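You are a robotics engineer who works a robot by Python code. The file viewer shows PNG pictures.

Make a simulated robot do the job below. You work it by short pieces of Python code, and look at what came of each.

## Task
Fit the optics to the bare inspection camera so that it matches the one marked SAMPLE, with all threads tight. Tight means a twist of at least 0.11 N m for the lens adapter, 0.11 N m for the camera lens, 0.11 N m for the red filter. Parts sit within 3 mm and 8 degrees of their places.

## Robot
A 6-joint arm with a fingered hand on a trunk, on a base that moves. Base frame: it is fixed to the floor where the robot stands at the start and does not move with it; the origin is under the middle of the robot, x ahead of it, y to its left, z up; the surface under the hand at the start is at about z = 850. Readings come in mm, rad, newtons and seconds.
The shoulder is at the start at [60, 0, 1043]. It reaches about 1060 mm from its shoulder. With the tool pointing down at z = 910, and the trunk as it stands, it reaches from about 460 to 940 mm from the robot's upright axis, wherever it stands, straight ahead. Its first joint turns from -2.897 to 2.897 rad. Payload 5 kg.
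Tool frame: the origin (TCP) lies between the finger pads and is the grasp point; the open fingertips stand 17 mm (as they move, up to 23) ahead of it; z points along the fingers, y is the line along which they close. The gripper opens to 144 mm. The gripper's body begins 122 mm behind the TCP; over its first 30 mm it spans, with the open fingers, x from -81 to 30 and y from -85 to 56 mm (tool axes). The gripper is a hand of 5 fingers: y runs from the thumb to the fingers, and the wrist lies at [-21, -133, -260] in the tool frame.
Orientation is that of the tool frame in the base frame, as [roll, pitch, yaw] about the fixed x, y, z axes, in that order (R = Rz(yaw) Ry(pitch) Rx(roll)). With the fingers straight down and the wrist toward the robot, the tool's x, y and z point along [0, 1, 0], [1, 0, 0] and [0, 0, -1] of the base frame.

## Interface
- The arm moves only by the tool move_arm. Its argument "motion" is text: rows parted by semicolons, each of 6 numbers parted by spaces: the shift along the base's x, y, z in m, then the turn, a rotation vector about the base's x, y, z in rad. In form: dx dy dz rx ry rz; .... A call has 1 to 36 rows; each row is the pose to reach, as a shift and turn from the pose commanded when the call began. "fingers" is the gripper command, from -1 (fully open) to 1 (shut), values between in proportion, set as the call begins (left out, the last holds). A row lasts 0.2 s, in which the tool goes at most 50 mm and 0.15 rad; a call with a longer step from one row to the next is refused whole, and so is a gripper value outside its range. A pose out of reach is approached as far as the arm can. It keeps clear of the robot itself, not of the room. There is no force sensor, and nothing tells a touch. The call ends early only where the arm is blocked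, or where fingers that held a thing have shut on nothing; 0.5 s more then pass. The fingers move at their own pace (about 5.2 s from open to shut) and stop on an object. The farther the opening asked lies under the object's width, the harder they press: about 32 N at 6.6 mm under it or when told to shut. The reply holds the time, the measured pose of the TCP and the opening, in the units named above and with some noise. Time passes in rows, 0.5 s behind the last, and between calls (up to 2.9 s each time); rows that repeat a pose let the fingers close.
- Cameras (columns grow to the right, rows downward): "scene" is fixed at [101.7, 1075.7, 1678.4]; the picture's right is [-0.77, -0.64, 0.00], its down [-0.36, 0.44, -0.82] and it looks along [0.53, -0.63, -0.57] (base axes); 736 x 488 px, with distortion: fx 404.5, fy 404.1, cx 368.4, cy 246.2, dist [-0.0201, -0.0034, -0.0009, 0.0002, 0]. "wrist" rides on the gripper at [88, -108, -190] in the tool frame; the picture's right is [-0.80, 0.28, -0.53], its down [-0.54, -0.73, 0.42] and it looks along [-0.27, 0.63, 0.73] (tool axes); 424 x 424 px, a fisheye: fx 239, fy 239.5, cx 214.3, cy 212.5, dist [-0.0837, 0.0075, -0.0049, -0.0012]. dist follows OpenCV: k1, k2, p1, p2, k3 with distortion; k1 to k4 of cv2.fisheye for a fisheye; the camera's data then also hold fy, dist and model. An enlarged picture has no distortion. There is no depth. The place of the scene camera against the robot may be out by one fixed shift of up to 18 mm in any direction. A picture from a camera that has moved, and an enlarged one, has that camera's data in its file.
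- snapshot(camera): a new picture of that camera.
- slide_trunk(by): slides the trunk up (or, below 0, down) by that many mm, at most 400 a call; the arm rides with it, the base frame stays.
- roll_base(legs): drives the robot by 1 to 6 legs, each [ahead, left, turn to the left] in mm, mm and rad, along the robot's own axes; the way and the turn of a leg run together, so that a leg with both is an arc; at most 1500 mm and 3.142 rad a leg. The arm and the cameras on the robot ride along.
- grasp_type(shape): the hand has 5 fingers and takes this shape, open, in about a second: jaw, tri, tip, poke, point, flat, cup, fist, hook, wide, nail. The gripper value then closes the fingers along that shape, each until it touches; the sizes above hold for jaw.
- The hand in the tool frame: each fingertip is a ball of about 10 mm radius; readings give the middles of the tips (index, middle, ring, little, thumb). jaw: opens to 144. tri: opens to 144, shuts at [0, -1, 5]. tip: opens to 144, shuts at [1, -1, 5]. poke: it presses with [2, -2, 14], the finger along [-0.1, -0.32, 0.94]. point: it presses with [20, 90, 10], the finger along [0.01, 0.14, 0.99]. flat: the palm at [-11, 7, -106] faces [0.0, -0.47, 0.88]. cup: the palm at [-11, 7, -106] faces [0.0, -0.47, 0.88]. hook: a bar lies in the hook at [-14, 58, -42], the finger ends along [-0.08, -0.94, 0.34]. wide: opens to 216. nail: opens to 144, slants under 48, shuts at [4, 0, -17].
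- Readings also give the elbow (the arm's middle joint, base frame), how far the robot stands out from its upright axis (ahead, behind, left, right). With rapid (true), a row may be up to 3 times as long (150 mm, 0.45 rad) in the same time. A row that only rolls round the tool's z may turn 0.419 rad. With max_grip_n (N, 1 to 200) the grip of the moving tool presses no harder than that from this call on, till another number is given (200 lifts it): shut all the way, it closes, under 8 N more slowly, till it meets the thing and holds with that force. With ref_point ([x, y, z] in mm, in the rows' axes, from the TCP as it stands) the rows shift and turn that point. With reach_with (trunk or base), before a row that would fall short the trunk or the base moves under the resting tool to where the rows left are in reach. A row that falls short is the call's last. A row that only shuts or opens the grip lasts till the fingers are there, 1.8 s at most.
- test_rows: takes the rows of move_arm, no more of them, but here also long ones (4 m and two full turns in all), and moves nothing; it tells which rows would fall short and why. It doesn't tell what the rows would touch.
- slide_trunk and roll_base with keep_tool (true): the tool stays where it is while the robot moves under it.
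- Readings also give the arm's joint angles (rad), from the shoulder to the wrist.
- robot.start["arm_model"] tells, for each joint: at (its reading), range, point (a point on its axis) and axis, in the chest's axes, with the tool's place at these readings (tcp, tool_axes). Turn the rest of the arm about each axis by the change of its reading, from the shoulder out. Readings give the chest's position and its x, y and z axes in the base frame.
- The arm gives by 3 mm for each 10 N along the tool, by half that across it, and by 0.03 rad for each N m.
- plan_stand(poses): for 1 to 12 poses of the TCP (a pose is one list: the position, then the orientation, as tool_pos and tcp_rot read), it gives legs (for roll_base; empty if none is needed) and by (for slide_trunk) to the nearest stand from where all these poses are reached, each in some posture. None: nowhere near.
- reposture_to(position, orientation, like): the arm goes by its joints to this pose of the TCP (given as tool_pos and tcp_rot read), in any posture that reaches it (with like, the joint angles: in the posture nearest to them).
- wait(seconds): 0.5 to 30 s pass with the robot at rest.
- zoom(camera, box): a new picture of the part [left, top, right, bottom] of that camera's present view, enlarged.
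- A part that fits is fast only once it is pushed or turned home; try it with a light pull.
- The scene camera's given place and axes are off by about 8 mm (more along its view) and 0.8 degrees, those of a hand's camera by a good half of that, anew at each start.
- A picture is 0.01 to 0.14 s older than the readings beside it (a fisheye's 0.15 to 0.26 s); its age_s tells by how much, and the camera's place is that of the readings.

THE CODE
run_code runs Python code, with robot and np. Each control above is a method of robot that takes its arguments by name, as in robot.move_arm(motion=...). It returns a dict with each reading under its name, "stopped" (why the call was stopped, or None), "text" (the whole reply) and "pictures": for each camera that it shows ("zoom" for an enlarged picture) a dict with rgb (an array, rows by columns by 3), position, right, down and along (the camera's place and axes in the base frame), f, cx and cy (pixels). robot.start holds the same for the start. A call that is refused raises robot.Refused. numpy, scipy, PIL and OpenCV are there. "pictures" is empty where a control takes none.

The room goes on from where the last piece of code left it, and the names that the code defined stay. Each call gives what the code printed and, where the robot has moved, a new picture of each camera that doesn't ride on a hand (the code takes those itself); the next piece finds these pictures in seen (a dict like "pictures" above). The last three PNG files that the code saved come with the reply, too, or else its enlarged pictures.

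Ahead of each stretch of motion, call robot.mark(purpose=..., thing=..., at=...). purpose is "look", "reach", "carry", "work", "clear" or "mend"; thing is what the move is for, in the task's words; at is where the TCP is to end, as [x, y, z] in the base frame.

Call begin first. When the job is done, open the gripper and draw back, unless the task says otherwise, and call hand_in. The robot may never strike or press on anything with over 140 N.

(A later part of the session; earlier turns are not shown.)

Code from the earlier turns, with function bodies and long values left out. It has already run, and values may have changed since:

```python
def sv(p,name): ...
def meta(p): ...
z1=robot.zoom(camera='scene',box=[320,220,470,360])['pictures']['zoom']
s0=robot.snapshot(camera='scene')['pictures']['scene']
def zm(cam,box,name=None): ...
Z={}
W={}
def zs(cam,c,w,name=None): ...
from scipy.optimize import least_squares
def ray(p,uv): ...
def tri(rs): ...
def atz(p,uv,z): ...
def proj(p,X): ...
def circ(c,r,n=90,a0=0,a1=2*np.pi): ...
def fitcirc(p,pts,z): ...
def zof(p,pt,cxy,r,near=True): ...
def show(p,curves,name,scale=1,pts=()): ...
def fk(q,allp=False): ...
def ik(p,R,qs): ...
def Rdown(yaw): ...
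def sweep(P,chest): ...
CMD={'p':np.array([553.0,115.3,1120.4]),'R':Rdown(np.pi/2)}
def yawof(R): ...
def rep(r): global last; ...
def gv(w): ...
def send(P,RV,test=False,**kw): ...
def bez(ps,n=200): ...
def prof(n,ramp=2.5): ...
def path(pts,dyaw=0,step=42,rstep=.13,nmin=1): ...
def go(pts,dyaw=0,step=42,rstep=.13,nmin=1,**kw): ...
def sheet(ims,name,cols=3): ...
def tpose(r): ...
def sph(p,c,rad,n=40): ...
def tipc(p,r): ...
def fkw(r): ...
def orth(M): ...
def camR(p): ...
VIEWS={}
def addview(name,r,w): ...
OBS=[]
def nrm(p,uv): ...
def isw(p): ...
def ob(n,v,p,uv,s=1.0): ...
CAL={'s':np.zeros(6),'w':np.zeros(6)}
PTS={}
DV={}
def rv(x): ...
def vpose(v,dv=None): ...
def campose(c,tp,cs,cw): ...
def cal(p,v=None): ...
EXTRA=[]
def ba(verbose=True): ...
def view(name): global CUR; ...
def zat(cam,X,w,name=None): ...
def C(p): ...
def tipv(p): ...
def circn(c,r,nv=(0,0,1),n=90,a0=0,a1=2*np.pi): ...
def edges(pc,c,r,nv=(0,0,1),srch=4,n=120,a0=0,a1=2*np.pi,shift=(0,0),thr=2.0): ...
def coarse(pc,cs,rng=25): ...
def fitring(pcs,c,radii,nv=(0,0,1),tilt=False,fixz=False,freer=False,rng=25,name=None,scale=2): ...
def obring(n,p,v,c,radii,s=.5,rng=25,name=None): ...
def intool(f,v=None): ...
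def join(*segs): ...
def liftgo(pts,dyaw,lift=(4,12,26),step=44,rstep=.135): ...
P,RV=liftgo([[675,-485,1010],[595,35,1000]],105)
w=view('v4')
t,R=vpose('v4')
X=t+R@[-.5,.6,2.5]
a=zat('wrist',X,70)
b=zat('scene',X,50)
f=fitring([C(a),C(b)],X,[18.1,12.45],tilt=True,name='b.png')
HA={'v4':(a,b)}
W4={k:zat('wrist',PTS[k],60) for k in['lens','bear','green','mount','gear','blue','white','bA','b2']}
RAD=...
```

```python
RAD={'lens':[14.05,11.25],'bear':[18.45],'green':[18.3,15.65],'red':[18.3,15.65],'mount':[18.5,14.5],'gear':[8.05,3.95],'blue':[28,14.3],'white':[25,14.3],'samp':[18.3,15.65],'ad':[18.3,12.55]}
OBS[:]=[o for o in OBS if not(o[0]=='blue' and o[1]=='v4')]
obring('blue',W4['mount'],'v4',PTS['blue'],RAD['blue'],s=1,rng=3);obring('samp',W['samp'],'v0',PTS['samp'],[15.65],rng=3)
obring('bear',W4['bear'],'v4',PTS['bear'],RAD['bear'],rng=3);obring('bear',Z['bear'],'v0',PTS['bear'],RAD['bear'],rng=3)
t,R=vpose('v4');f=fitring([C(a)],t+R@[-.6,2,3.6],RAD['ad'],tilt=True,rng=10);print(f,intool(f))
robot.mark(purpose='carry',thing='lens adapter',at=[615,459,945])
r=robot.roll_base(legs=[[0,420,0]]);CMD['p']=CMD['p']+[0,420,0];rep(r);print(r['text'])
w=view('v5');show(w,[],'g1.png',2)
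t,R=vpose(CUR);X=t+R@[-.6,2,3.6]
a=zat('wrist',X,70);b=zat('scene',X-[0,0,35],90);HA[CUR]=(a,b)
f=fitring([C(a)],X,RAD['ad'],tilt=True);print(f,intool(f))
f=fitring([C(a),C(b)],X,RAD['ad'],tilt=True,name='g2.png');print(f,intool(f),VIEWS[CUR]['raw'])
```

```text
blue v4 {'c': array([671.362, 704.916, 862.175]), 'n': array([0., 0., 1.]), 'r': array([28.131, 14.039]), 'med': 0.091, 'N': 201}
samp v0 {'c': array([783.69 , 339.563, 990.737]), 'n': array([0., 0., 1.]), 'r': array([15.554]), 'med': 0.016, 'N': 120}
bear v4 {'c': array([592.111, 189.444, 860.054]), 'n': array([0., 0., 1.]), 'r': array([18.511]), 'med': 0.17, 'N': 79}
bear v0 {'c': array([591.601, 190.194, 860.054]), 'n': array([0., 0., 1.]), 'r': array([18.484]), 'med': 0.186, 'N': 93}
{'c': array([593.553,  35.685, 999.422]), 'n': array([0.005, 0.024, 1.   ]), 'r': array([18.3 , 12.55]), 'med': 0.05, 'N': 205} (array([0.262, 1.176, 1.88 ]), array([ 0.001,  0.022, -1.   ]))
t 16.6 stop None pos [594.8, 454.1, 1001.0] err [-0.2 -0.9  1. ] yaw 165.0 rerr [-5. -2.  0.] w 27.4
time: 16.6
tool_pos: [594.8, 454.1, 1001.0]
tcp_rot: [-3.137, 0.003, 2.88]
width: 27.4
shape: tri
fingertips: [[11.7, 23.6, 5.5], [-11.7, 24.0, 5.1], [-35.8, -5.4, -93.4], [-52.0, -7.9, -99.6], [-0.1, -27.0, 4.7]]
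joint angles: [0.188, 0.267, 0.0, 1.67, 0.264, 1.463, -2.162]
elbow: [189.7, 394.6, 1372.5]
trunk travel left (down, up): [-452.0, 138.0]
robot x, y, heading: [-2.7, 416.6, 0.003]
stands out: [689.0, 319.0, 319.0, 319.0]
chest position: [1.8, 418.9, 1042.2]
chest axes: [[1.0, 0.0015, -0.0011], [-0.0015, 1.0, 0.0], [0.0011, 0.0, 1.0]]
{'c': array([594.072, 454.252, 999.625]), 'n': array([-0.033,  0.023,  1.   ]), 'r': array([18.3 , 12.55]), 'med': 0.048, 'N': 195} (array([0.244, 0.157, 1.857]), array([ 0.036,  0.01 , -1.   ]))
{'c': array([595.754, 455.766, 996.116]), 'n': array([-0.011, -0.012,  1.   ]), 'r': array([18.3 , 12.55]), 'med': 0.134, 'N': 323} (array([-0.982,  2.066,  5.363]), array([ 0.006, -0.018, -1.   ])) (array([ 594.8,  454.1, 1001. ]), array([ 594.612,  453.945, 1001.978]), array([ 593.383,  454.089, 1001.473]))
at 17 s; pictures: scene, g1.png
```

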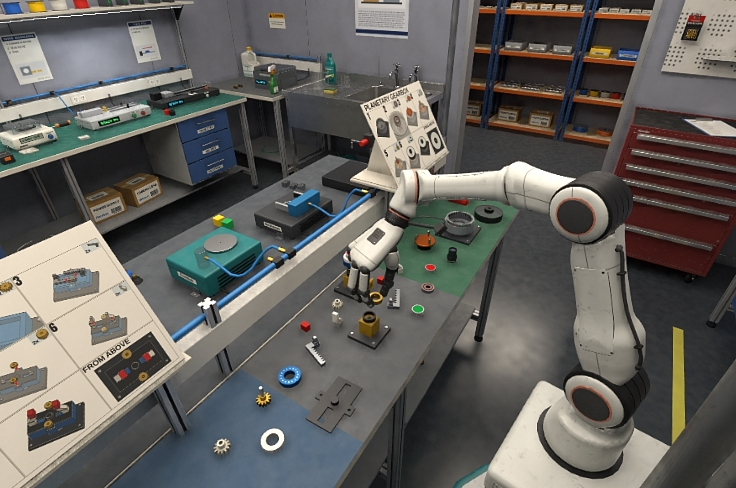

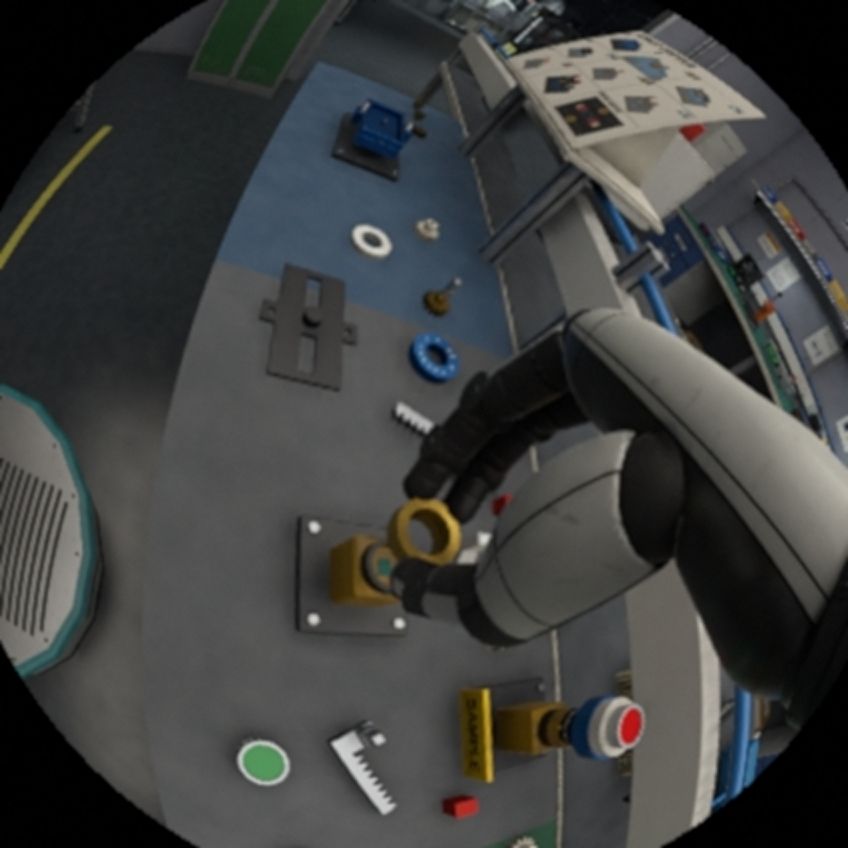

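```python
PTS['b4']=2*np.r_[PTS['mount'][:2],PTS['b2'][2]]-PTS['b2']
def obbolt(n,p,v):
    pc=cal(p,v);f=fitring([pc],PTS[n],[3.7],fixz=True,freer=True,rng=14)
    # centroid refinement of the hex top
    e=edges(pc,f['c'],f['r'][0],srch=4,n=90);X=np.array([atz(pc,q,PTS[n][2]) for q in e])
    s=least_squares(lambda x:np.linalg.norm(X[:,:2]-x[:2],axis=1)-x[2],[*f['c'][:2],3.7],loss='soft_l1',f_scale=.4)
    OBS[:]=[o for o in OBS if not(o[0]==n and o[2]==('w' if isw(p) else 's') and (o[1]==v or not isw(p)))]
    ob(n,v,p,proj(pc,[*s.x[:2],PTS[n][2]])[0],.6);print(n,v,s.x)
W5={k:zat('wrist',PTS[k],70) for k in['green','mount','blue','white','samp']}
W5['b']=zat('wrist',(PTS['b2']+PTS['b4'])/2,75)
for k in['green','blue','white','samp']: obring(k,W5[k],'v5',PTS[k],RAD[k],rng=15)
obring('mount',W5['mount'],'v5',PTS['mount'],RAD['mount'],rng=15,s=1)
for k in['b2','b3','b4']: obbolt(k,W5['b'],'v5')
EXTRA[:]=[lambda P:(P['b2'][2]-P['b3'][2])/.05,lambda P:(P['b2'][2]-P['b4'][2])/.05,lambda P:(P['red'][2]-P['green'][2])/.1,
 lambda P:((P['b2'][0]+P['b4'][0])/2-P['mount'][0])/.1,lambda P:((P['b2'][1]+P['b4'][1])/2-P['mount'][1])/.1,lambda P:(P['blue'][2]-P['white'][2]-4)/.3]
OBS[:]=[o for o in OBS if o[0]!='bear']
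ba()
def allc(): return [np.concatenate([circn(PTS[k],r,n=40) for r in RAD[k]]) for k in RAD if k in PTS]+[circn(PTS[k],3.7,n=12) for k in('b2','b3','b4')]
sheet([show(C(W5[k]),allc(),None) for k in W5],'g1.png')
t,R=vpose(CUR);X=t+R@[-.6,2,3.6]
f=fitring([C(a)],X,RAD['ad'],tilt=True);print(f,intool(f))
f=fitring([C(a),C(b)],X,RAD['ad'],tilt=True,freer=True);print(f,intool(f))
sheet([show(C(a),[circn(f['c'],r,f['n']) for r in f['r']],None,2),show(C(b),[circn(f['c'],r,f['n'],30) for r in f['r']]+allc(),None,1.5)],'g2.png')
```

```text
green v5 {'c': array([559.269, 296.98 , 863.222]), 'n': array([0., 0., 1.]), 'r': array([15.837, 15.835]), 'med': 0.004, 'N': 240}
blue v5 {'c': array([672.771, 704.517, 862.175]), 'n': array([0., 0., 1.]), 'r': array([28.363, 14.306]), 'med': 0.002, 'N': 240}
white v5 {'c': array([572.615, 841.475, 858.374]), 'n': array([0., 0., 1.]), 'r': array([25.494, 14.255]), 'med': 0.005, 'N': 240}
samp v5 {'c': array([786.1  , 336.829, 990.737]), 'n': array([0., 0., 1.]), 'r': array([15.546, 15.546]), 'med': 0.051, 'N': 240}
mount v5 {'c': array([616.215, 456.673, 920.425]), 'n': array([0., 0., 1.]), 'r': array([18.727, 14.773]), 'med': 0.024, 'N': 148}
b2 v5 [576.44  487.287   3.989]
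b3 v5 [585.865 417.113   3.964]
b4 v5 [656.049 426.721   3.992]
ad [ 678.5 -492.5  865.5] [0.5 0.8 1. ]
b2 [576.1 486.7 865.5] [0.6 0.6 1. ]
b3 [585.5 417.4 865.5] [0.6 0.5 1. ]
b4 [654.8 426.8 865.5] [0.7 0.5 1. ]
bA [ 639.3 -245.9  866.1] [0.5 0.7 0.9]
bB [ 623.8 -127.9  865.3] [0.7 0.9 1.2]
blue [671.6 701.8 864.2] [0.9 1.  1.2]
gear [762.8 431.3 873.9] [0.8 0.6 1. ]
green [559.2 298.4 864.7] [0.5 0.4 0.9]
knob [ 655.5 -365.1  891.1] [0.4 0.5 1. ]
lens [614.3   5.2 900.3] [0.4 0.4 0.8]
mount [615.5 456.7 921.7] [0.6 0.6 0.9]
red [642.4  99.7 864.7] [0.5 0.5 0.9]
samp [783.  337.9 991.8] [0.9 0.5 0.9]
tc [ 590.6 -555.   849.8] [ 3.1 12.1  6.9]
tr [ 786.6 -495.9  880. ] [2.  2.6 2.8]
white [572.6 837.5 860.3] [0.9 1.2 1.2]
scene [ -7.6  -0.7  13.2  -3.  -14.2   1.6] [1.8 1.7 2.5 1.  2.1 0.9]
wrist [ 5.   1.2  1.  -3.3 -5.3  3.9] [0.4 0.5 0.6 1.2 1.  0.9]
rms 0.54 []
{'c': array([594.729, 454.924, 998.177]), 'n': array([-0.034,  0.021,  1.   ]), 'r': array([18.3 , 12.55]), 'med': 0.048, 'N': 196} (array([-0.338,  0.927,  2.91 ]), array([ 0.036,  0.008, -1.   ]))
{'c': array([594.944, 455.023, 997.986]), 'n': array([-0.039,  0.02 ,  1.   ]), 'r': array([18.15 , 12.542]), 'med': 0.105, 'N': 404} (array([-0.519,  1.078,  3.101]), array([ 0.041,  0.006, -1.   ]))
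at 17 s; pictures: g1.png
```

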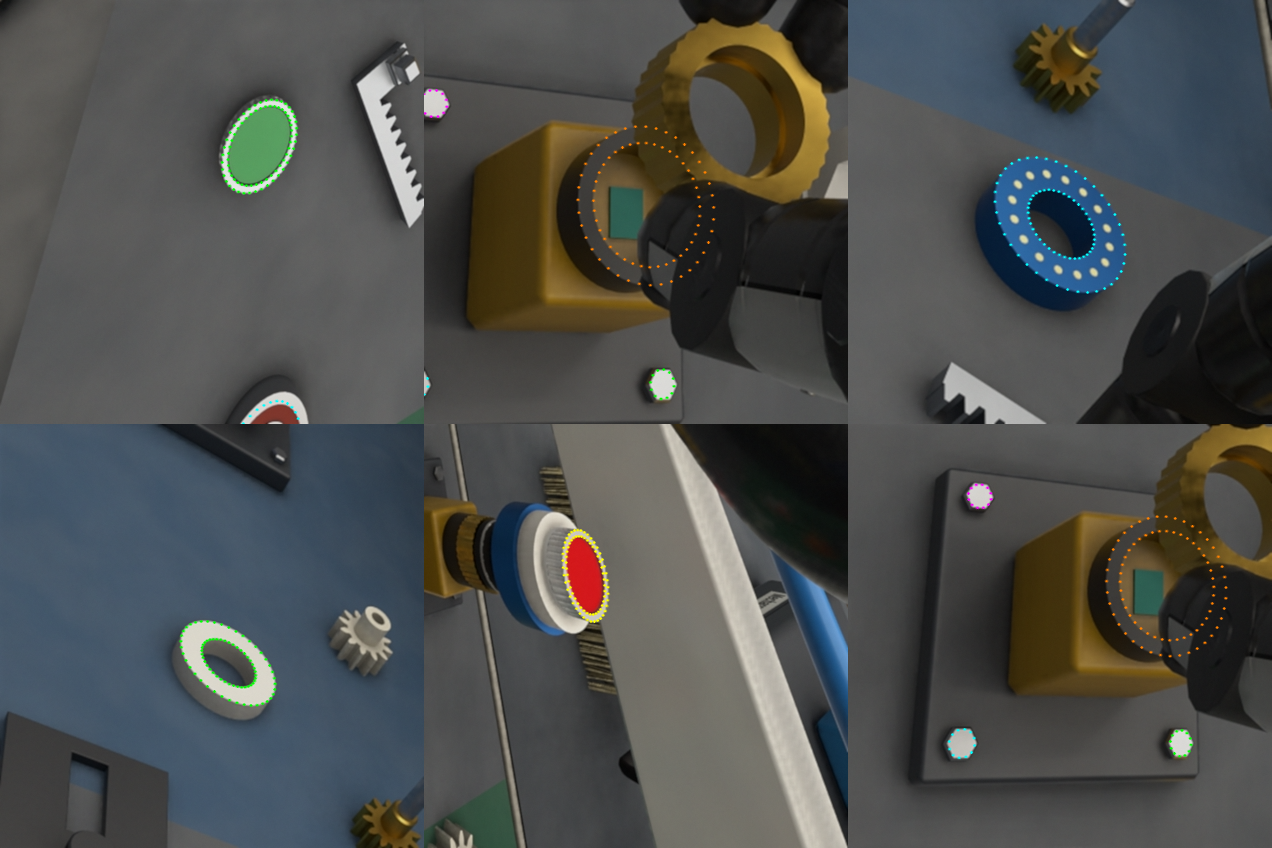

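View /workdir/runs/start0/g2.png

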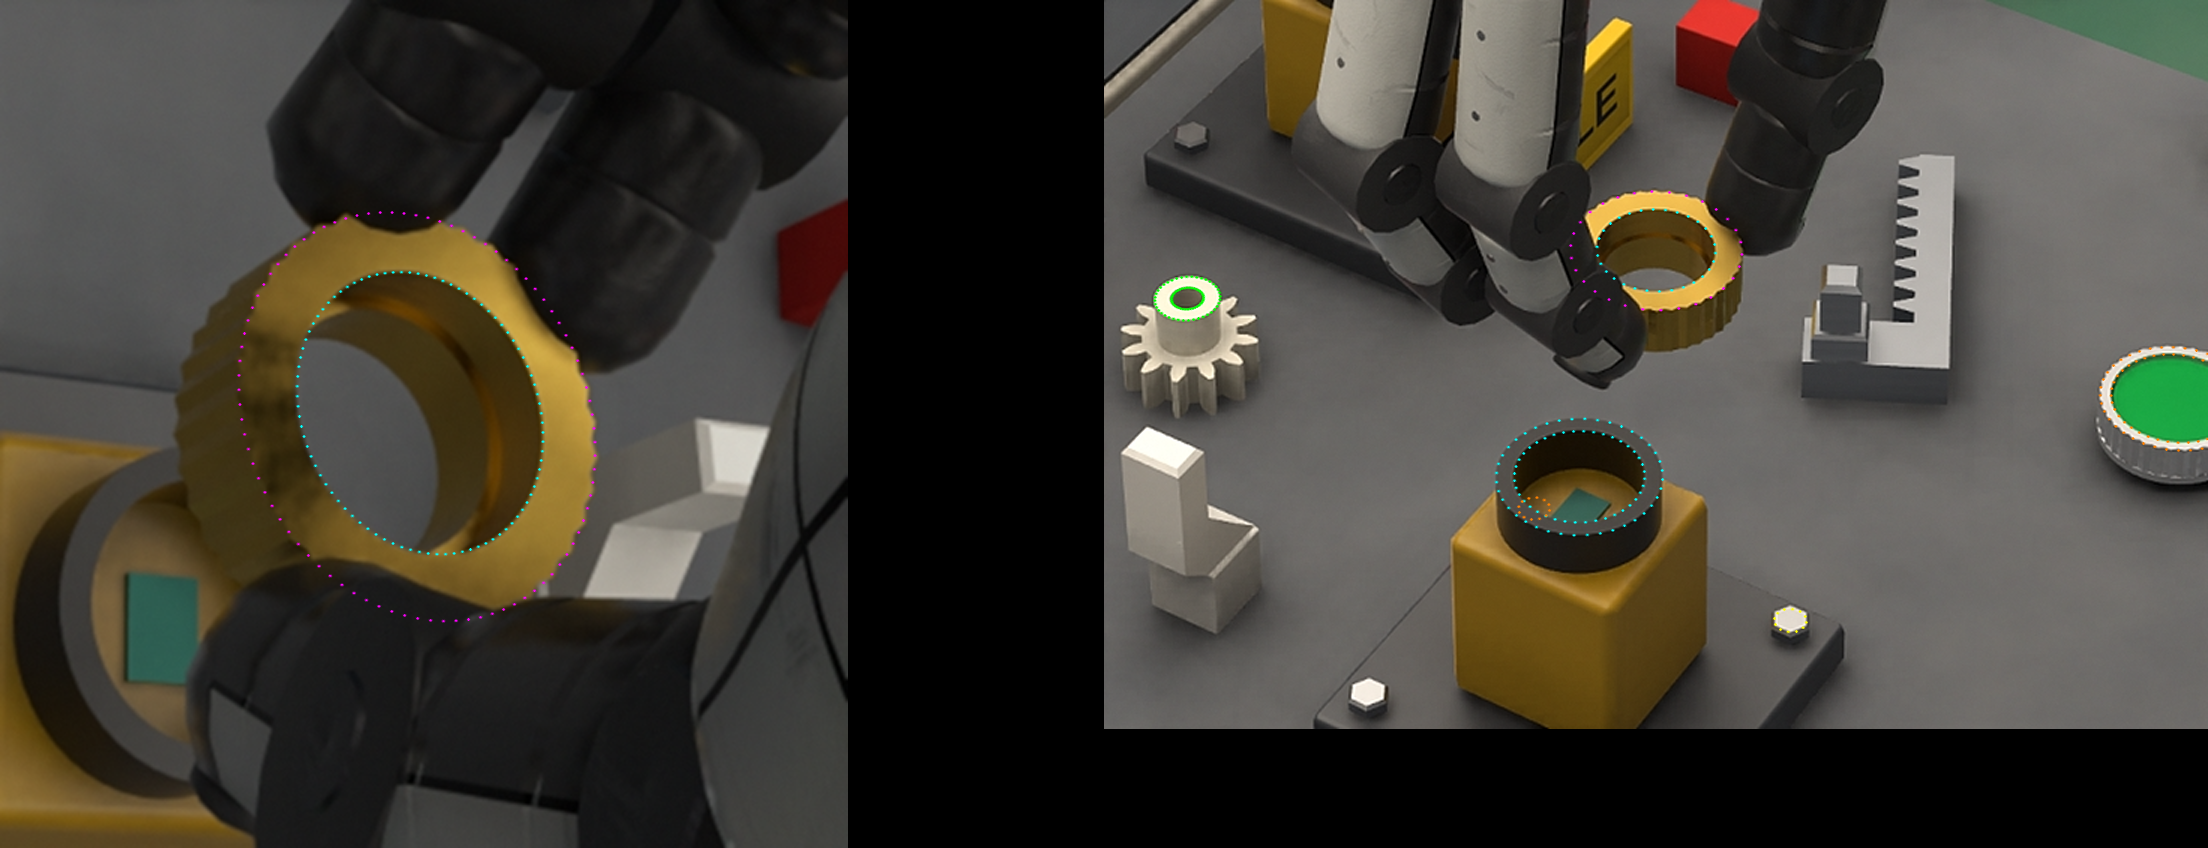

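```python
def bring(c,n,tgt,via=None,step=20,nmin=2,k=1.0,**kw):
    n=np.array(n,float)/np.linalg.norm(n);w=np.cross(n,[0,0,1.])*k
    t,R=vpose(CUR);off=t-c
    d=np.array(tgt,float)-c+(rv(w)@off-off)
    pts=[CMD['p']+d] if via is None else [CMD['p']+d+[0,0,via],CMD['p']+d]
    P,_=path(pts,0,step,.1,nmin);u=prof(len(P))
    return send(P,[w*x for x in u],**kw)
def locate(name,rings=('green','blue','white'),bolts=('b2','b3','b4'),full=False):
    view(name)
    for k in rings:
        try:
            p=zat('wrist',PTS[k],70);f=obring(k,p,name,PTS[k],RAD[k],rng=10)
            if f['N']<170 or np.linalg.norm(f['c']-PTS[k])>4 or f['med']>.15: OBS.pop();print('  dropped',k)
        except Exception as e: print('skip',k,str(e)[:50])
    for k in bolts:
        try:
            p=zat('wrist',PTS[k],70);obbolt(k,p,name)
        except Exception as e: print('skip',k,str(e)[:50])
    if full: ba(False)
    else:
        O=[o for o in OBS if o[1]==name and o[2]=='w']
        def f(d):
            o,Rc=campose('w',vpose(name,d),CAL['s'],CAL['w']);res=[]
            for n,v,c,dd,sig in O:
                e=Rc.T@(PTS[n]-o);res.append((e/np.sqrt(e@e)-dd)/sig)
            return np.r_[np.concatenate(res) if res else [],d/[.45,.45,.45,.9,.9,.9]]
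        s=least_squares(f,np.zeros(6),loss='cauchy',f_scale=2.5);DV[name]=s.x
        print('res',np.linalg.norm(s.fun[:-6].reshape(-1,3),axis=1).round(1))
    t,R=vpose(name);print('dv',DV[name].round(2),'tool',t.round(2),'-cmd',(t-CMD['p']).round(2))
def held(loc,radii,scene=True,ws=70,name='g1.png',rng=20):
    global a,b
    t,R=vpose(CUR);X=t+R@np.array(loc,float)
    a=zat('wrist',X-[0,0,6],ws);b=zat('scene',X-[0,0,12],60);HA[CUR]=(a,b)
    f=fitring([C(a)],X,radii,tilt=True,rng=rng);print('W ',f,*intool(f))
    if scene:
        f=fitring([C(a),C(b)],f['c'],radii,f['n'],tilt=True,rng=4);print('WS',f,*intool(f))
    cs=[circn(f['c'],r,f['n'],36) for r in f['r']]
    sheet([show(C(a),cs,None,1.5),show(C(b),cs,None,1.3)[:,160:800]],name);return f
M=PTS['mount'].copy()
robot.mark(purpose='carry',thing='lens adapter',at=[615,456,945])
bring(f['c'],[-.036,.02,1],M+[0,0,20],via=25)
locate('v6',full=True);print(PTS['mount'])
f=held([-.4,1,3],RAD['ad'])
```

```text
t 18.0 stop None pos [615.2, 455.7, 943.5] err [-0.4 -0.9 -0.2] yaw 165.2 rerr [-5. -3.  3.] w 27.4
green v6 {'c': array([558.23 , 299.91 , 864.706]), 'n': array([0., 0., 1.]), 'r': array([18.383, 15.601]), 'med': 0.007, 'N': 202}
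blue v6 {'c': array([670.216, 699.583, 864.195]), 'n': array([0., 0., 1.]), 'r': array([27.817, 14.08 ]), 'med': 0.074, 'N': 240}
white v6 {'c': array([571.888, 834.01 , 860.326]), 'n': array([0., 0., 1.]), 'r': array([24.989, 13.968]), 'med': 0.01, 'N': 240}
b2 v6 [575.354 486.975   3.898]
b3 v6 [584.598 418.006   3.876]
b4 v6 [653.66  426.614   3.439]
scene [ -8.7   0.9  13.7  -3.4 -13.8   2.2] [1.8 1.6 2.4 1.  2.1 0.8]
wrist [ 5.   1.2  0.7 -2.5 -5.4  3.5] [0.4 0.5 0.6 1.2 1.  0.9]
rms 0.62 []
dv [ 0.19 -0.31  0.9   1.09 -0.15  0.56] tool [614.93 455.18 945.06] -cmd [-0.69 -1.45  1.35]
[615.347 457.146 920.823]
W  {'c': array([615.608, 456.067, 942.046]), 'n': array([0.003, 0.003, 1.   ]), 'r': array([18.3 , 12.55]), 'med': 0.044, 'N': 206} [-0.539  1.007  3.005] [ 0.034  0.01  -0.999]
WS {'c': array([616.257, 456.713, 940.61 ]), 'n': array([-0.008, -0.001,  1.   ]), 'r': array([18.3 , 12.55]), 'med': 0.164, 'N': 401} [-1.052  1.789  4.428] [ 0.044  0.003 -0.999]
at 18 s; pictures: scene, g1.png
```

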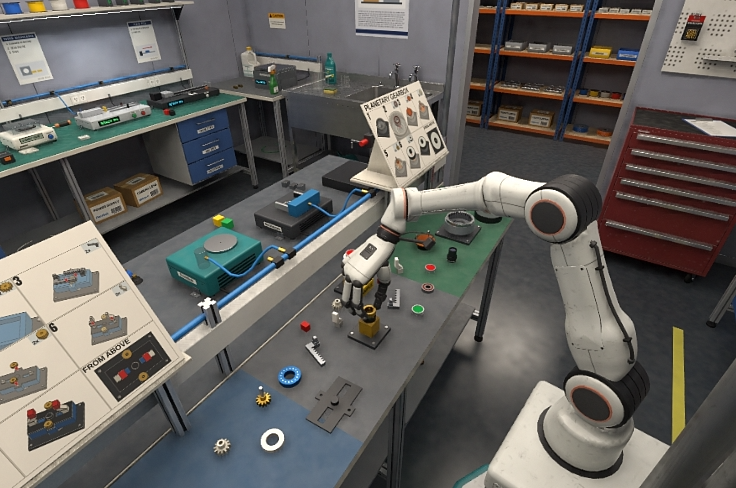

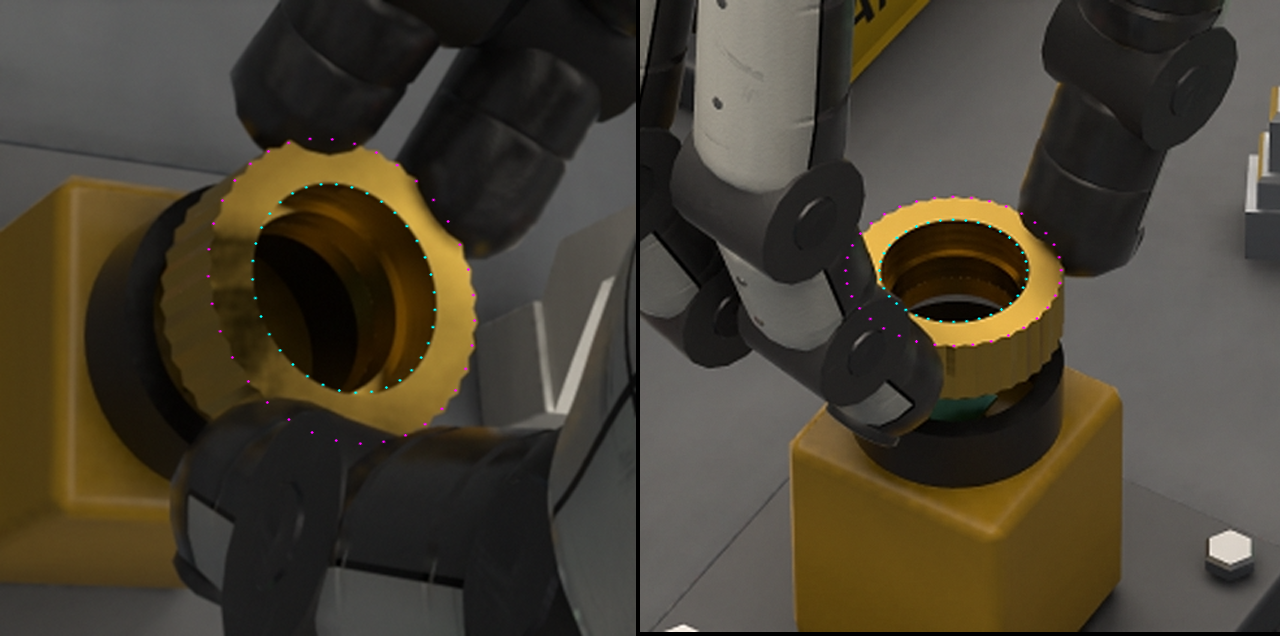

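```python
OBS[:]=[o for o in OBS if o[1]!='v6']
locate('v6',bolts=('b2','b3'),full=True);print(PTS['mount'],VIEWS['v6']['raw'])
f=held([-.4,1,3],RAD['ad'])
print(fitring([C(b)],f['c'],RAD['ad'],fixz=True,rng=4))
show(C(a),allc()+[circn(PTS['mount']-[0,0,12],18.5)],'g2.png',2)
```

```text
green v6 {'c': array([558.838, 299.022, 863.889]), 'n': array([0., 0., 1.]), 'r': array([18.514, 15.679]), 'med': 0.012, 'N': 202}
blue v6 {'c': array([671.649, 702.511, 862.705]), 'n': array([0., 0., 1.]), 'r': array([28.09 , 14.216]), 'med': 0.078, 'N': 240}
white v6 {'c': array([572.175, 838.351, 858.773]), 'n': array([0., 0., 1.]), 'r': array([25.229, 14.123]), 'med': 0.004, 'N': 240}
b2 v6 [575.962 487.445   3.93 ]
b3 v6 [585.277 418.022   3.895]
scene [ -8.7   1.2  13.9  -3.5 -13.6   2.3] [1.8 1.6 2.4 1.  2.1 0.8]
wrist [ 5.1  1.2  0.7 -2.4 -5.5  3.5] [0.4 0.5 0.6 1.2 1.  0.9]
rms 0.54 []
dv [ 0.17 -0.4   0.96  0.99 -0.11  0.43] tool [614.91 455.09 945.13] -cmd [-0.71 -1.54  1.42]
[615.341 457.275 920.722] (array([615.2, 455.7, 943.5]), array([615.351, 455.954, 945.259]), array([613.677, 454.828, 943.738]))
W  {'c': array([615.537, 455.945, 942.171]), 'n': array([0.004, 0.005, 1.   ]), 'r': array([18.3 , 12.55]), 'med': 0.048, 'N': 205} [-0.495  0.965  2.947] [ 0.034  0.012 -0.999]
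WS {'c': array([616.28 , 456.701, 940.466]), 'n': array([-0.011, -0.002,  1.   ]), 'r': array([18.3 , 12.55]), 'med': 0.186, 'N': 397} [-1.081  1.876  4.638] [ 0.046  0.001 -0.999]
{'c': array([616.014, 456.622, 940.466]), 'n': array([0., 0., 1.]), 'r': array([18.3 , 12.55]), 'med': 0.074, 'N': 196}
at 18 s; pictures: g1.png, g2.png
```

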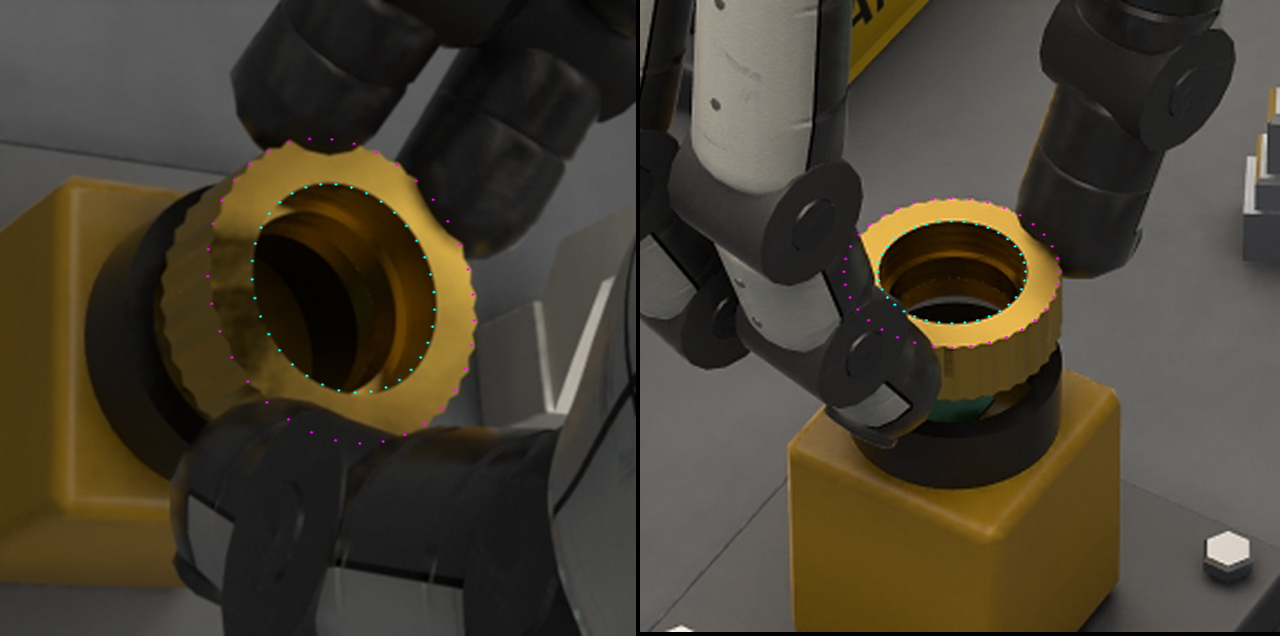

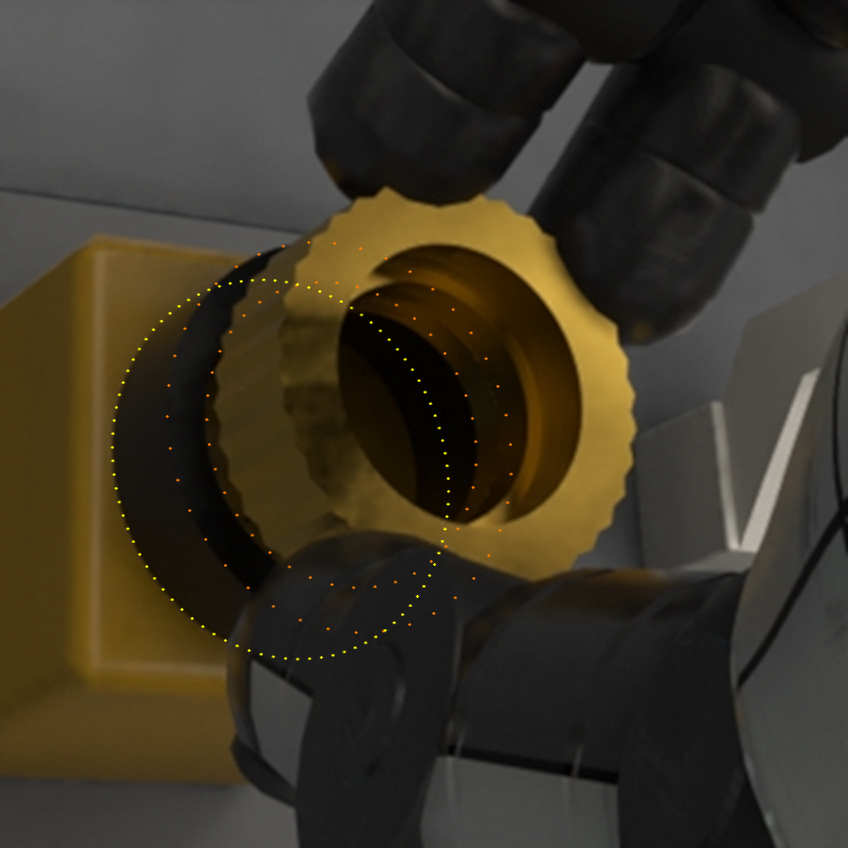

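```python
def rel(ds,**kw):
    return send([CMD['p']+np.array(d,float) for d in ds],[np.zeros(3)]*len(ds),**kw)
rel([[-.5,.8,-1.5],[-.5,.8,-3.5],[-.5,.8,-5],[-.5,.8,-5.8],[-.5,.8,-6]])
import io,contextlib
def loc2(name,**kw):
    s=io.StringIO()
    with contextlib.redirect_stdout(s): locate(name,**kw)
    print('\n'.join(l for l in s.getvalue().splitlines() if l.startswith(('res','dv','rms','  drop','skip'))))
loc2('v7',bolts=('b2','b3'))
f=held([-.4,1,3],RAD['ad']);print(fitring([C(b)],f['c'],RAD['ad'],fixz=True,rng=4));print(last['fingertips'])
```

```text
t 19.1 stop None pos [613.6, 456.1, 938.4] err [-1.5 -1.3  0.7] yaw 165.2 rerr [-5. -5.  3.] w 27.9
res [0.8 0.7 0.6 1.  0.9]
dv [ 0.23 -0.1  -0.71 -0.01  0.03  0.05] tool [614.22 456.04 939.08] -cmd [-0.9  -1.4   1.37]
W  {'c': array([614.789, 456.753, 936.49 ]), 'n': array([0.002, 0.001, 1.   ]), 'r': array([18.3 , 12.55]), 'med': 0.049, 'N': 204} [-0.46   0.821  2.579] [ 0.033  0.008 -0.999]
WS {'c': array([615.486, 457.365, 935.106]), 'n': array([-0.007, -0.005,  1.   ]), 'r': array([18.3 , 12.55]), 'med': 0.079, 'N': 407} [-1.024  1.583  3.949] [ 0.04  -0.    -0.999]
{'c': array([615.416, 457.366, 935.106]), 'n': array([0., 0., 1.]), 'r': array([18.3 , 12.55]), 'med': 0.07, 'N': 201}
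[[11.7, 23.6, 5.5], [-11.7, 24.0, 5.1], [-35.8, -5.4, -93.4], [-52.0, -7.9, -99.6], [-0.1, -27.0, 4.7]]
at 19 s; pictures: scene, g1.png
```

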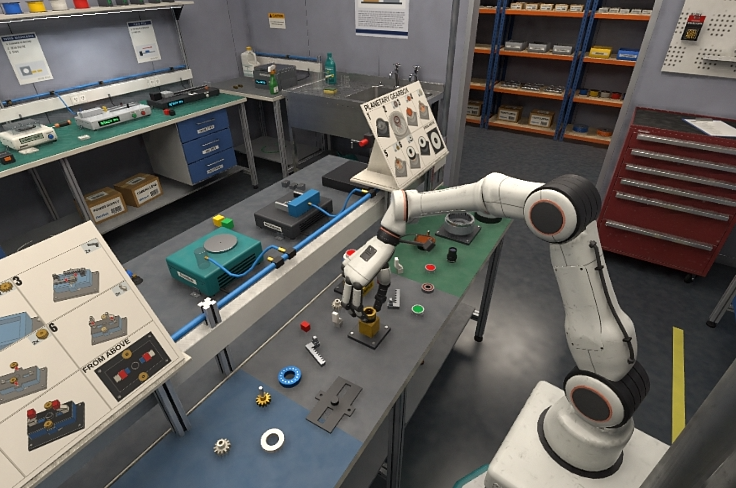

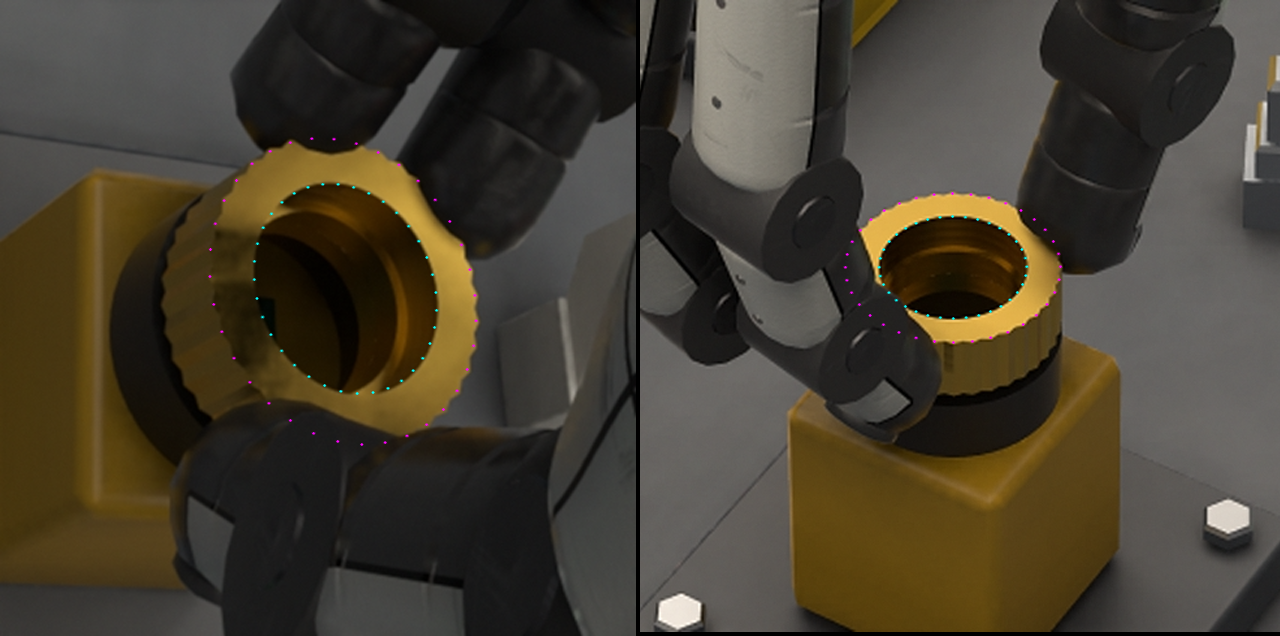

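```python
RAD['ad']=[18.4,12.65]
def twist(deg,dz,ref,dz0=0,dxy=(0,0),rstep=.145,**kw):
    # ref: horizontal offset of the axis from the TCP
    n=1
    while np.diff(np.r_[0,prof(n,1.5)]).max()*abs(np.radians(deg))>rstep: n+=1
    u=prof(n,1.5);ref=np.r_[ref[:2],0];P=[];RV=[]
    for x in u:
        w=np.array([0,0,np.radians(deg)*x]);P.append(CMD['p']+ref-rv(w)@ref+[dxy[0]*x,dxy[1]*x,dz0+dz*x]);RV.append(w)
    return send(P,RV,**kw)
M=PTS['mount'].copy()
robot.mark(purpose='work',thing='lens adapter',at=[615,457,937])
twist(-70,-.5,M-vpose(CUR)[0],dz0=-.6)
loc2('v8',rings=('green','samp'),bolts=('b2',))
f=held([-.9,1.5,3.5],RAD['ad']);print(fitring([C(b)],f['c'],RAD['ad'],fixz=True,rng=4));print(last['fingertips'])
show(VIEWS[CUR]['w'],[],'g2.png',1.5)
```

```text
t 21.5 stop None pos [613.0, 458.8, 939.8] err [-1.7 -0.5  3.2] yaw 94.7 rerr [ 1.  8. -5.] w 28.0
  dropped samp
res [22.4  0.8]
dv [-0.02  0.12  0.17 -0.34  0.07  0.76] tool [613.27 457.81 939.91] -cmd [-1.43 -1.49  3.3 ]
W  {'c': array([614.856, 456.718, 936.445]), 'n': array([ 0.008, -0.001,  1.   ]), 'r': array([18.4 , 12.65]), 'med': 0.039, 'N': 202} [-1.361  1.475  3.419] [ 0.039  0.011 -0.999]
WS {'c': array([616.894, 455.452, 932.832]), 'n': array([-0.002, -0.001,  1.   ]), 'r': array([18.4 , 12.65]), 'med': 0.135, 'N': 408} [-2.937  3.39   6.977] [ 0.04   0.001 -0.999]
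{'c': array([616.853, 455.467, 932.832]), 'n': array([0., 0., 1.]), 'r': array([18.4 , 12.65]), 'med': 0.072, 'N': 209}
[[12.3, 23.1, 4.8], [-11.7, 24.0, 5.1], [-35.8, -5.4, -93.4], [-52.0, -7.9, -99.6], [-1.3, -25.7, 5.7]]
at 21 s; pictures: scene, g1.png, g2.png
```

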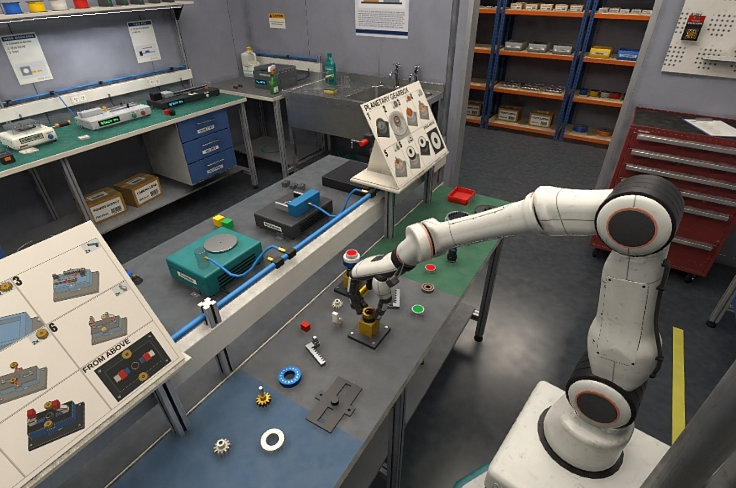

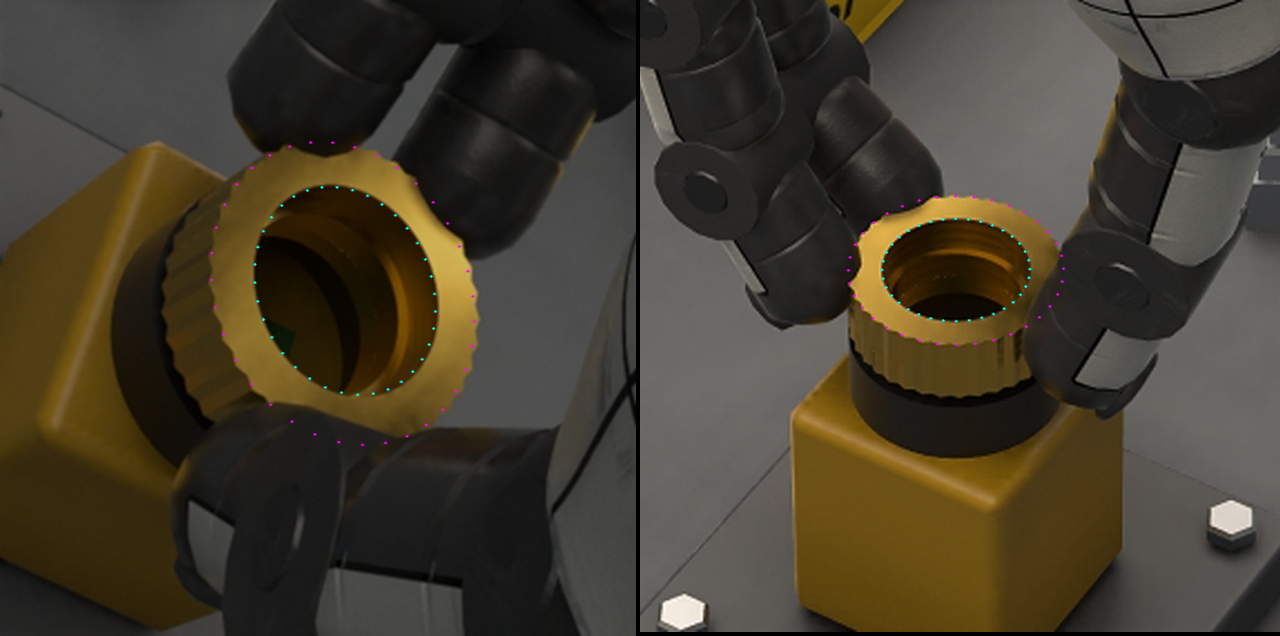

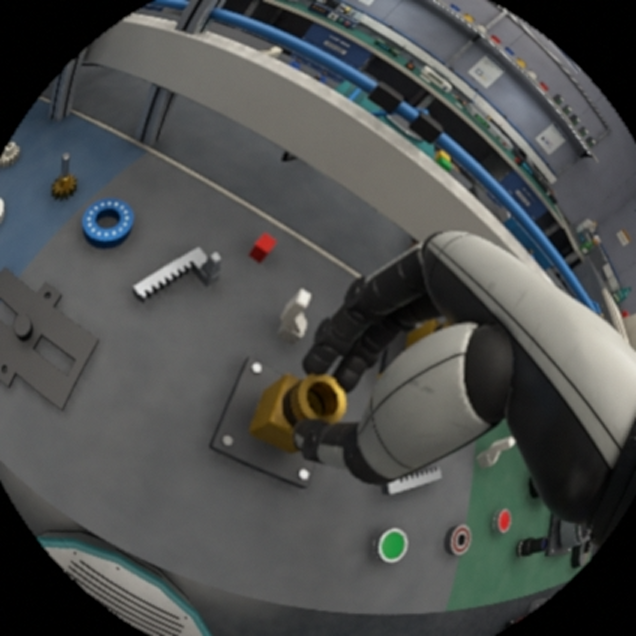

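```python
OBS[:]=[o for o in OBS if o[1]!='v8']
PTS['b1']=2*np.r_[PTS['mount'][:2],PTS['b3'][2]]-PTS['b3']
EXTRA+= [lambda P:(P['b2'][2]-P['b1'][2])/.05,lambda P:((P['b1'][0]+P['b3'][0])/2-P['mount'][0])/.1,lambda P:((P['b1'][1]+P['b3'][1])/2-P['mount'][1])/.1]
for k in('b1','b2','b3'): obbolt(k,Z['cam'],'v0')
W8={k:zat('wrist',PTS[k],70) for k in('green','red','blue','b1','b2','b3')}
for k in('b1','b2','b3'): obbolt(k,W8[k],'v8')
for k in('green','red','blue'): obring(k,W8[k],'v8',PTS[k],RAD[k],rng=15)
ba()
sheet([show(C(W8[k]),allc()+[circn(PTS['b1'],3.7,n=12)],None) for k in W8],'g1.png')
def onaxis(p,c):
    o=np.array(p['position']);d=c-o;M=PTS['mount'];s=((M-o)[:2]@d[:2])/(d[:2]@d[:2]);X=o+s*d
    return round(float(X[2]-M[2]),2),round(float(np.cross(d/np.linalg.norm(d[:2]),X-M)[2]),2)
def hgt(p,h,radii,rng=8):
    f=fitring([C(p)],PTS['mount']+[0,0,h],radii,fixz=True,rng=rng);return onaxis(C(p),f['c']),f['med'],f['N']
for v in('v7','v8'): print(v,[hgt(p,14.4,RAD['ad']) for p in HA[v]])
```

```text
b1 v0 [645.529 496.645   3.884]
b2 v0 [575.881 487.257   3.915]
b3 v0 [585.311 417.496   3.872]
b1 v8 [646.075 495.402   3.95 ]
b2 v8 [576.039 487.284   3.919]
b3 v8 [584.229 416.97    3.962]
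green v8 {'c': array([555.451, 297.316, 863.812]), 'n': array([0., 0., 1.]), 'r': array([18.563, 15.745]), 'med': 0.081, 'N': 240}
red v8 {'c': array([635.986,  95.183, 863.807]), 'n': array([0., 0., 1.]), 'r': array([15.367, 15.355]), 'med': 0.243, 'N': 240}
blue v8 {'c': array([676.007, 701.842, 862.541]), 'n': array([0., 0., 1.]), 'r': array([28.22 , 14.201]), 'med': 0.009, 'N': 240}
ad [ 678.5 -492.1  865.8] [0.5 0.8 1. ]
b1 [644.8 496.6 865.5] [0.4 0.4 0.8]
b2 [575.4 487.2 865.5] [0.4 0.4 0.8]
b3 [584.8 417.7 865.5] [0.4 0.3 0.8]
b4 [654.2 427.1 865.5] [0.4 0.4 0.8]
bA [ 639.  -245.5  866.4] [0.5 0.6 0.9]
bB [ 623.6 -127.9  865.3] [0.6 0.8 1.1]
blue [670.9 702.4 863.8] [0.6 0.6 0.9]
gear [762.2 431.9 873.7] [0.5 0.4 0.8]
green [558.4 298.6 864.8] [0.3 0.3 0.7]
knob [ 655.4 -364.8  891.3] [0.4 0.4 0.9]
lens [614.    5.4 900.4] [0.3 0.4 0.7]
mount [614.8 457.1 921.7] [0.4 0.3 0.7]
red [641.8 100.  864.8] [0.4 0.4 0.7]
samp [782.6 338.4 991.7] [0.6 0.4 0.7]
tc [ 590.8 -554.9  849.9] [ 3.1 12.2  6.9]
tr [ 786.8 -495.4  880.1] [2.  2.5 2.7]
white [571.5 838.1 860. ] [0.6 0.8 1. ]
scene [ -8.7  -0.3  14.2  -3.1 -13.4   2.6] [1.6 1.1 2.1 0.9 1.8 0.7]
wrist [ 4.9  0.9  0.6 -3.1 -4.6  2.3] [0.3 0.4 0.6 1.  0.8 0.8]
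rms 0.6 []
v7 [((14.68, -0.17), 0.053, 203), ((14.35, 0.14), 0.079, 194)]
v8 [((14.68, 0.15), 0.09, 204), ((14.31, -0.04), 0.077, 212)]
at 21 s; pictures: g1.png
```

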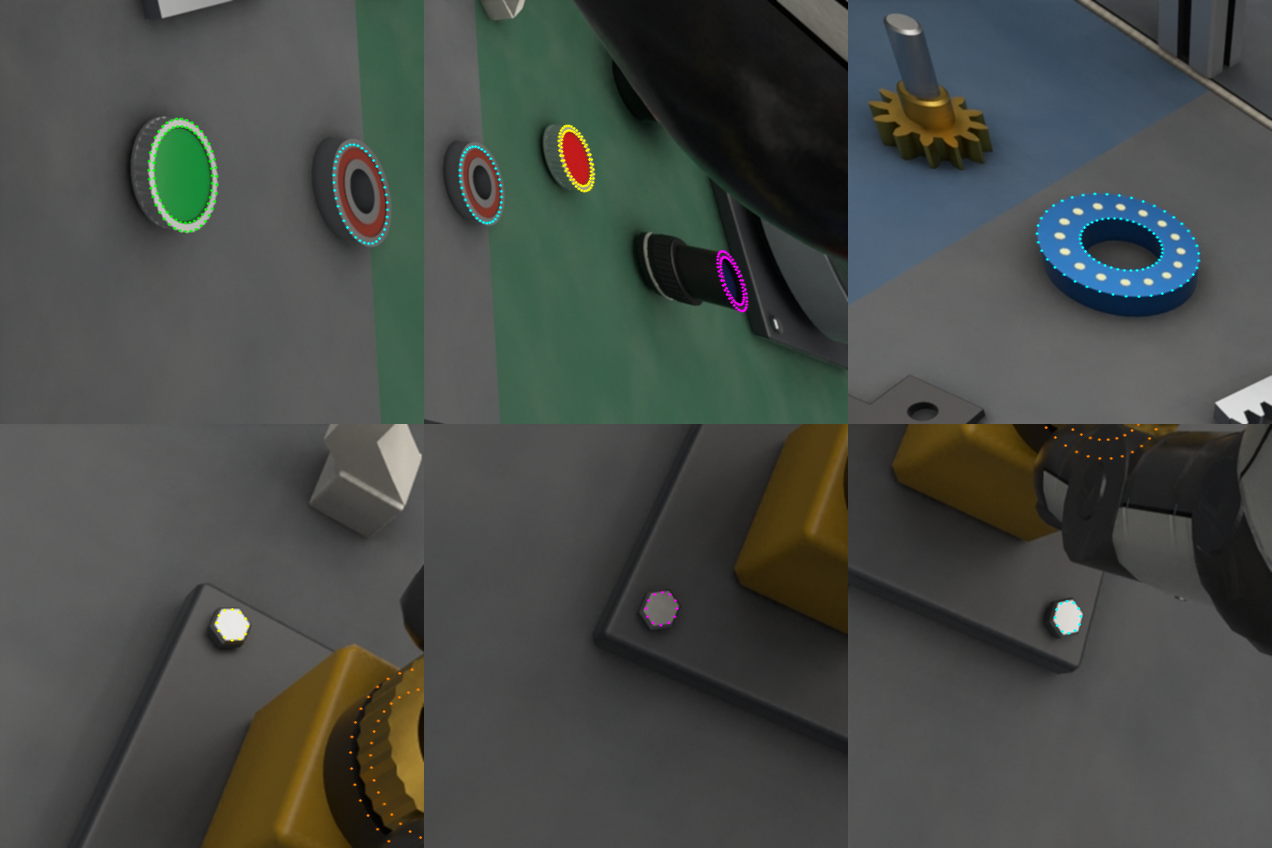

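```python
w8=cal(VIEWS['v8']['w'],'v8');w5=cal(VIEWS['v5']['w'],'v5');sc=cal(s0)
print('fitting',tri([ray(sc,(276,262)),ray(w8,(392/1.5,103/1.5))]),tri([ray(sc,(290,253)),ray(w8,(427/1.5,128/1.5))]))
print('post top',tri([ray(sc,(207,303)),ray(w5,(662/2,258/2))]))
print('board corner',tri([ray(sc,(189,358)),ray(w5,(664/2,220/2))]))
print('rail bottom',[ (lambda o,d:o+d*(835-o[0])/d[0])(*ray(sc,q)) for q in [(300,285),(300,262)]])
sp=cal(Z['samp']);S=PTS['samp']
show(sp,[circn([S[0],S[1],z],r,n=40) for z,r in[(921.7,18.5),(933.7,18.4),(956.7,28),(970.7,28),(980.7,25),(991.7,18.4),(909.7,18.5)]],'g1.png',1.6)
```

```text
fitting (array([ 864.136,  553.693, 1043.447]), [2.4, 2.4]) (array([ 857.757,  508.797, 1049.343]), [0.1, 0.1])
post top (array([ 818.732,  786.042, 1080.277]), [2.1, 2.1])
board corner (array([ 789.667,  863.663, 1066.457]), [56.8, 56.8])
rail bottom [array([835.   , 506.583, 944.486]), array([ 835.   ,  495.948, 1021.375])]
at 21 s; pictures: g1.png
```

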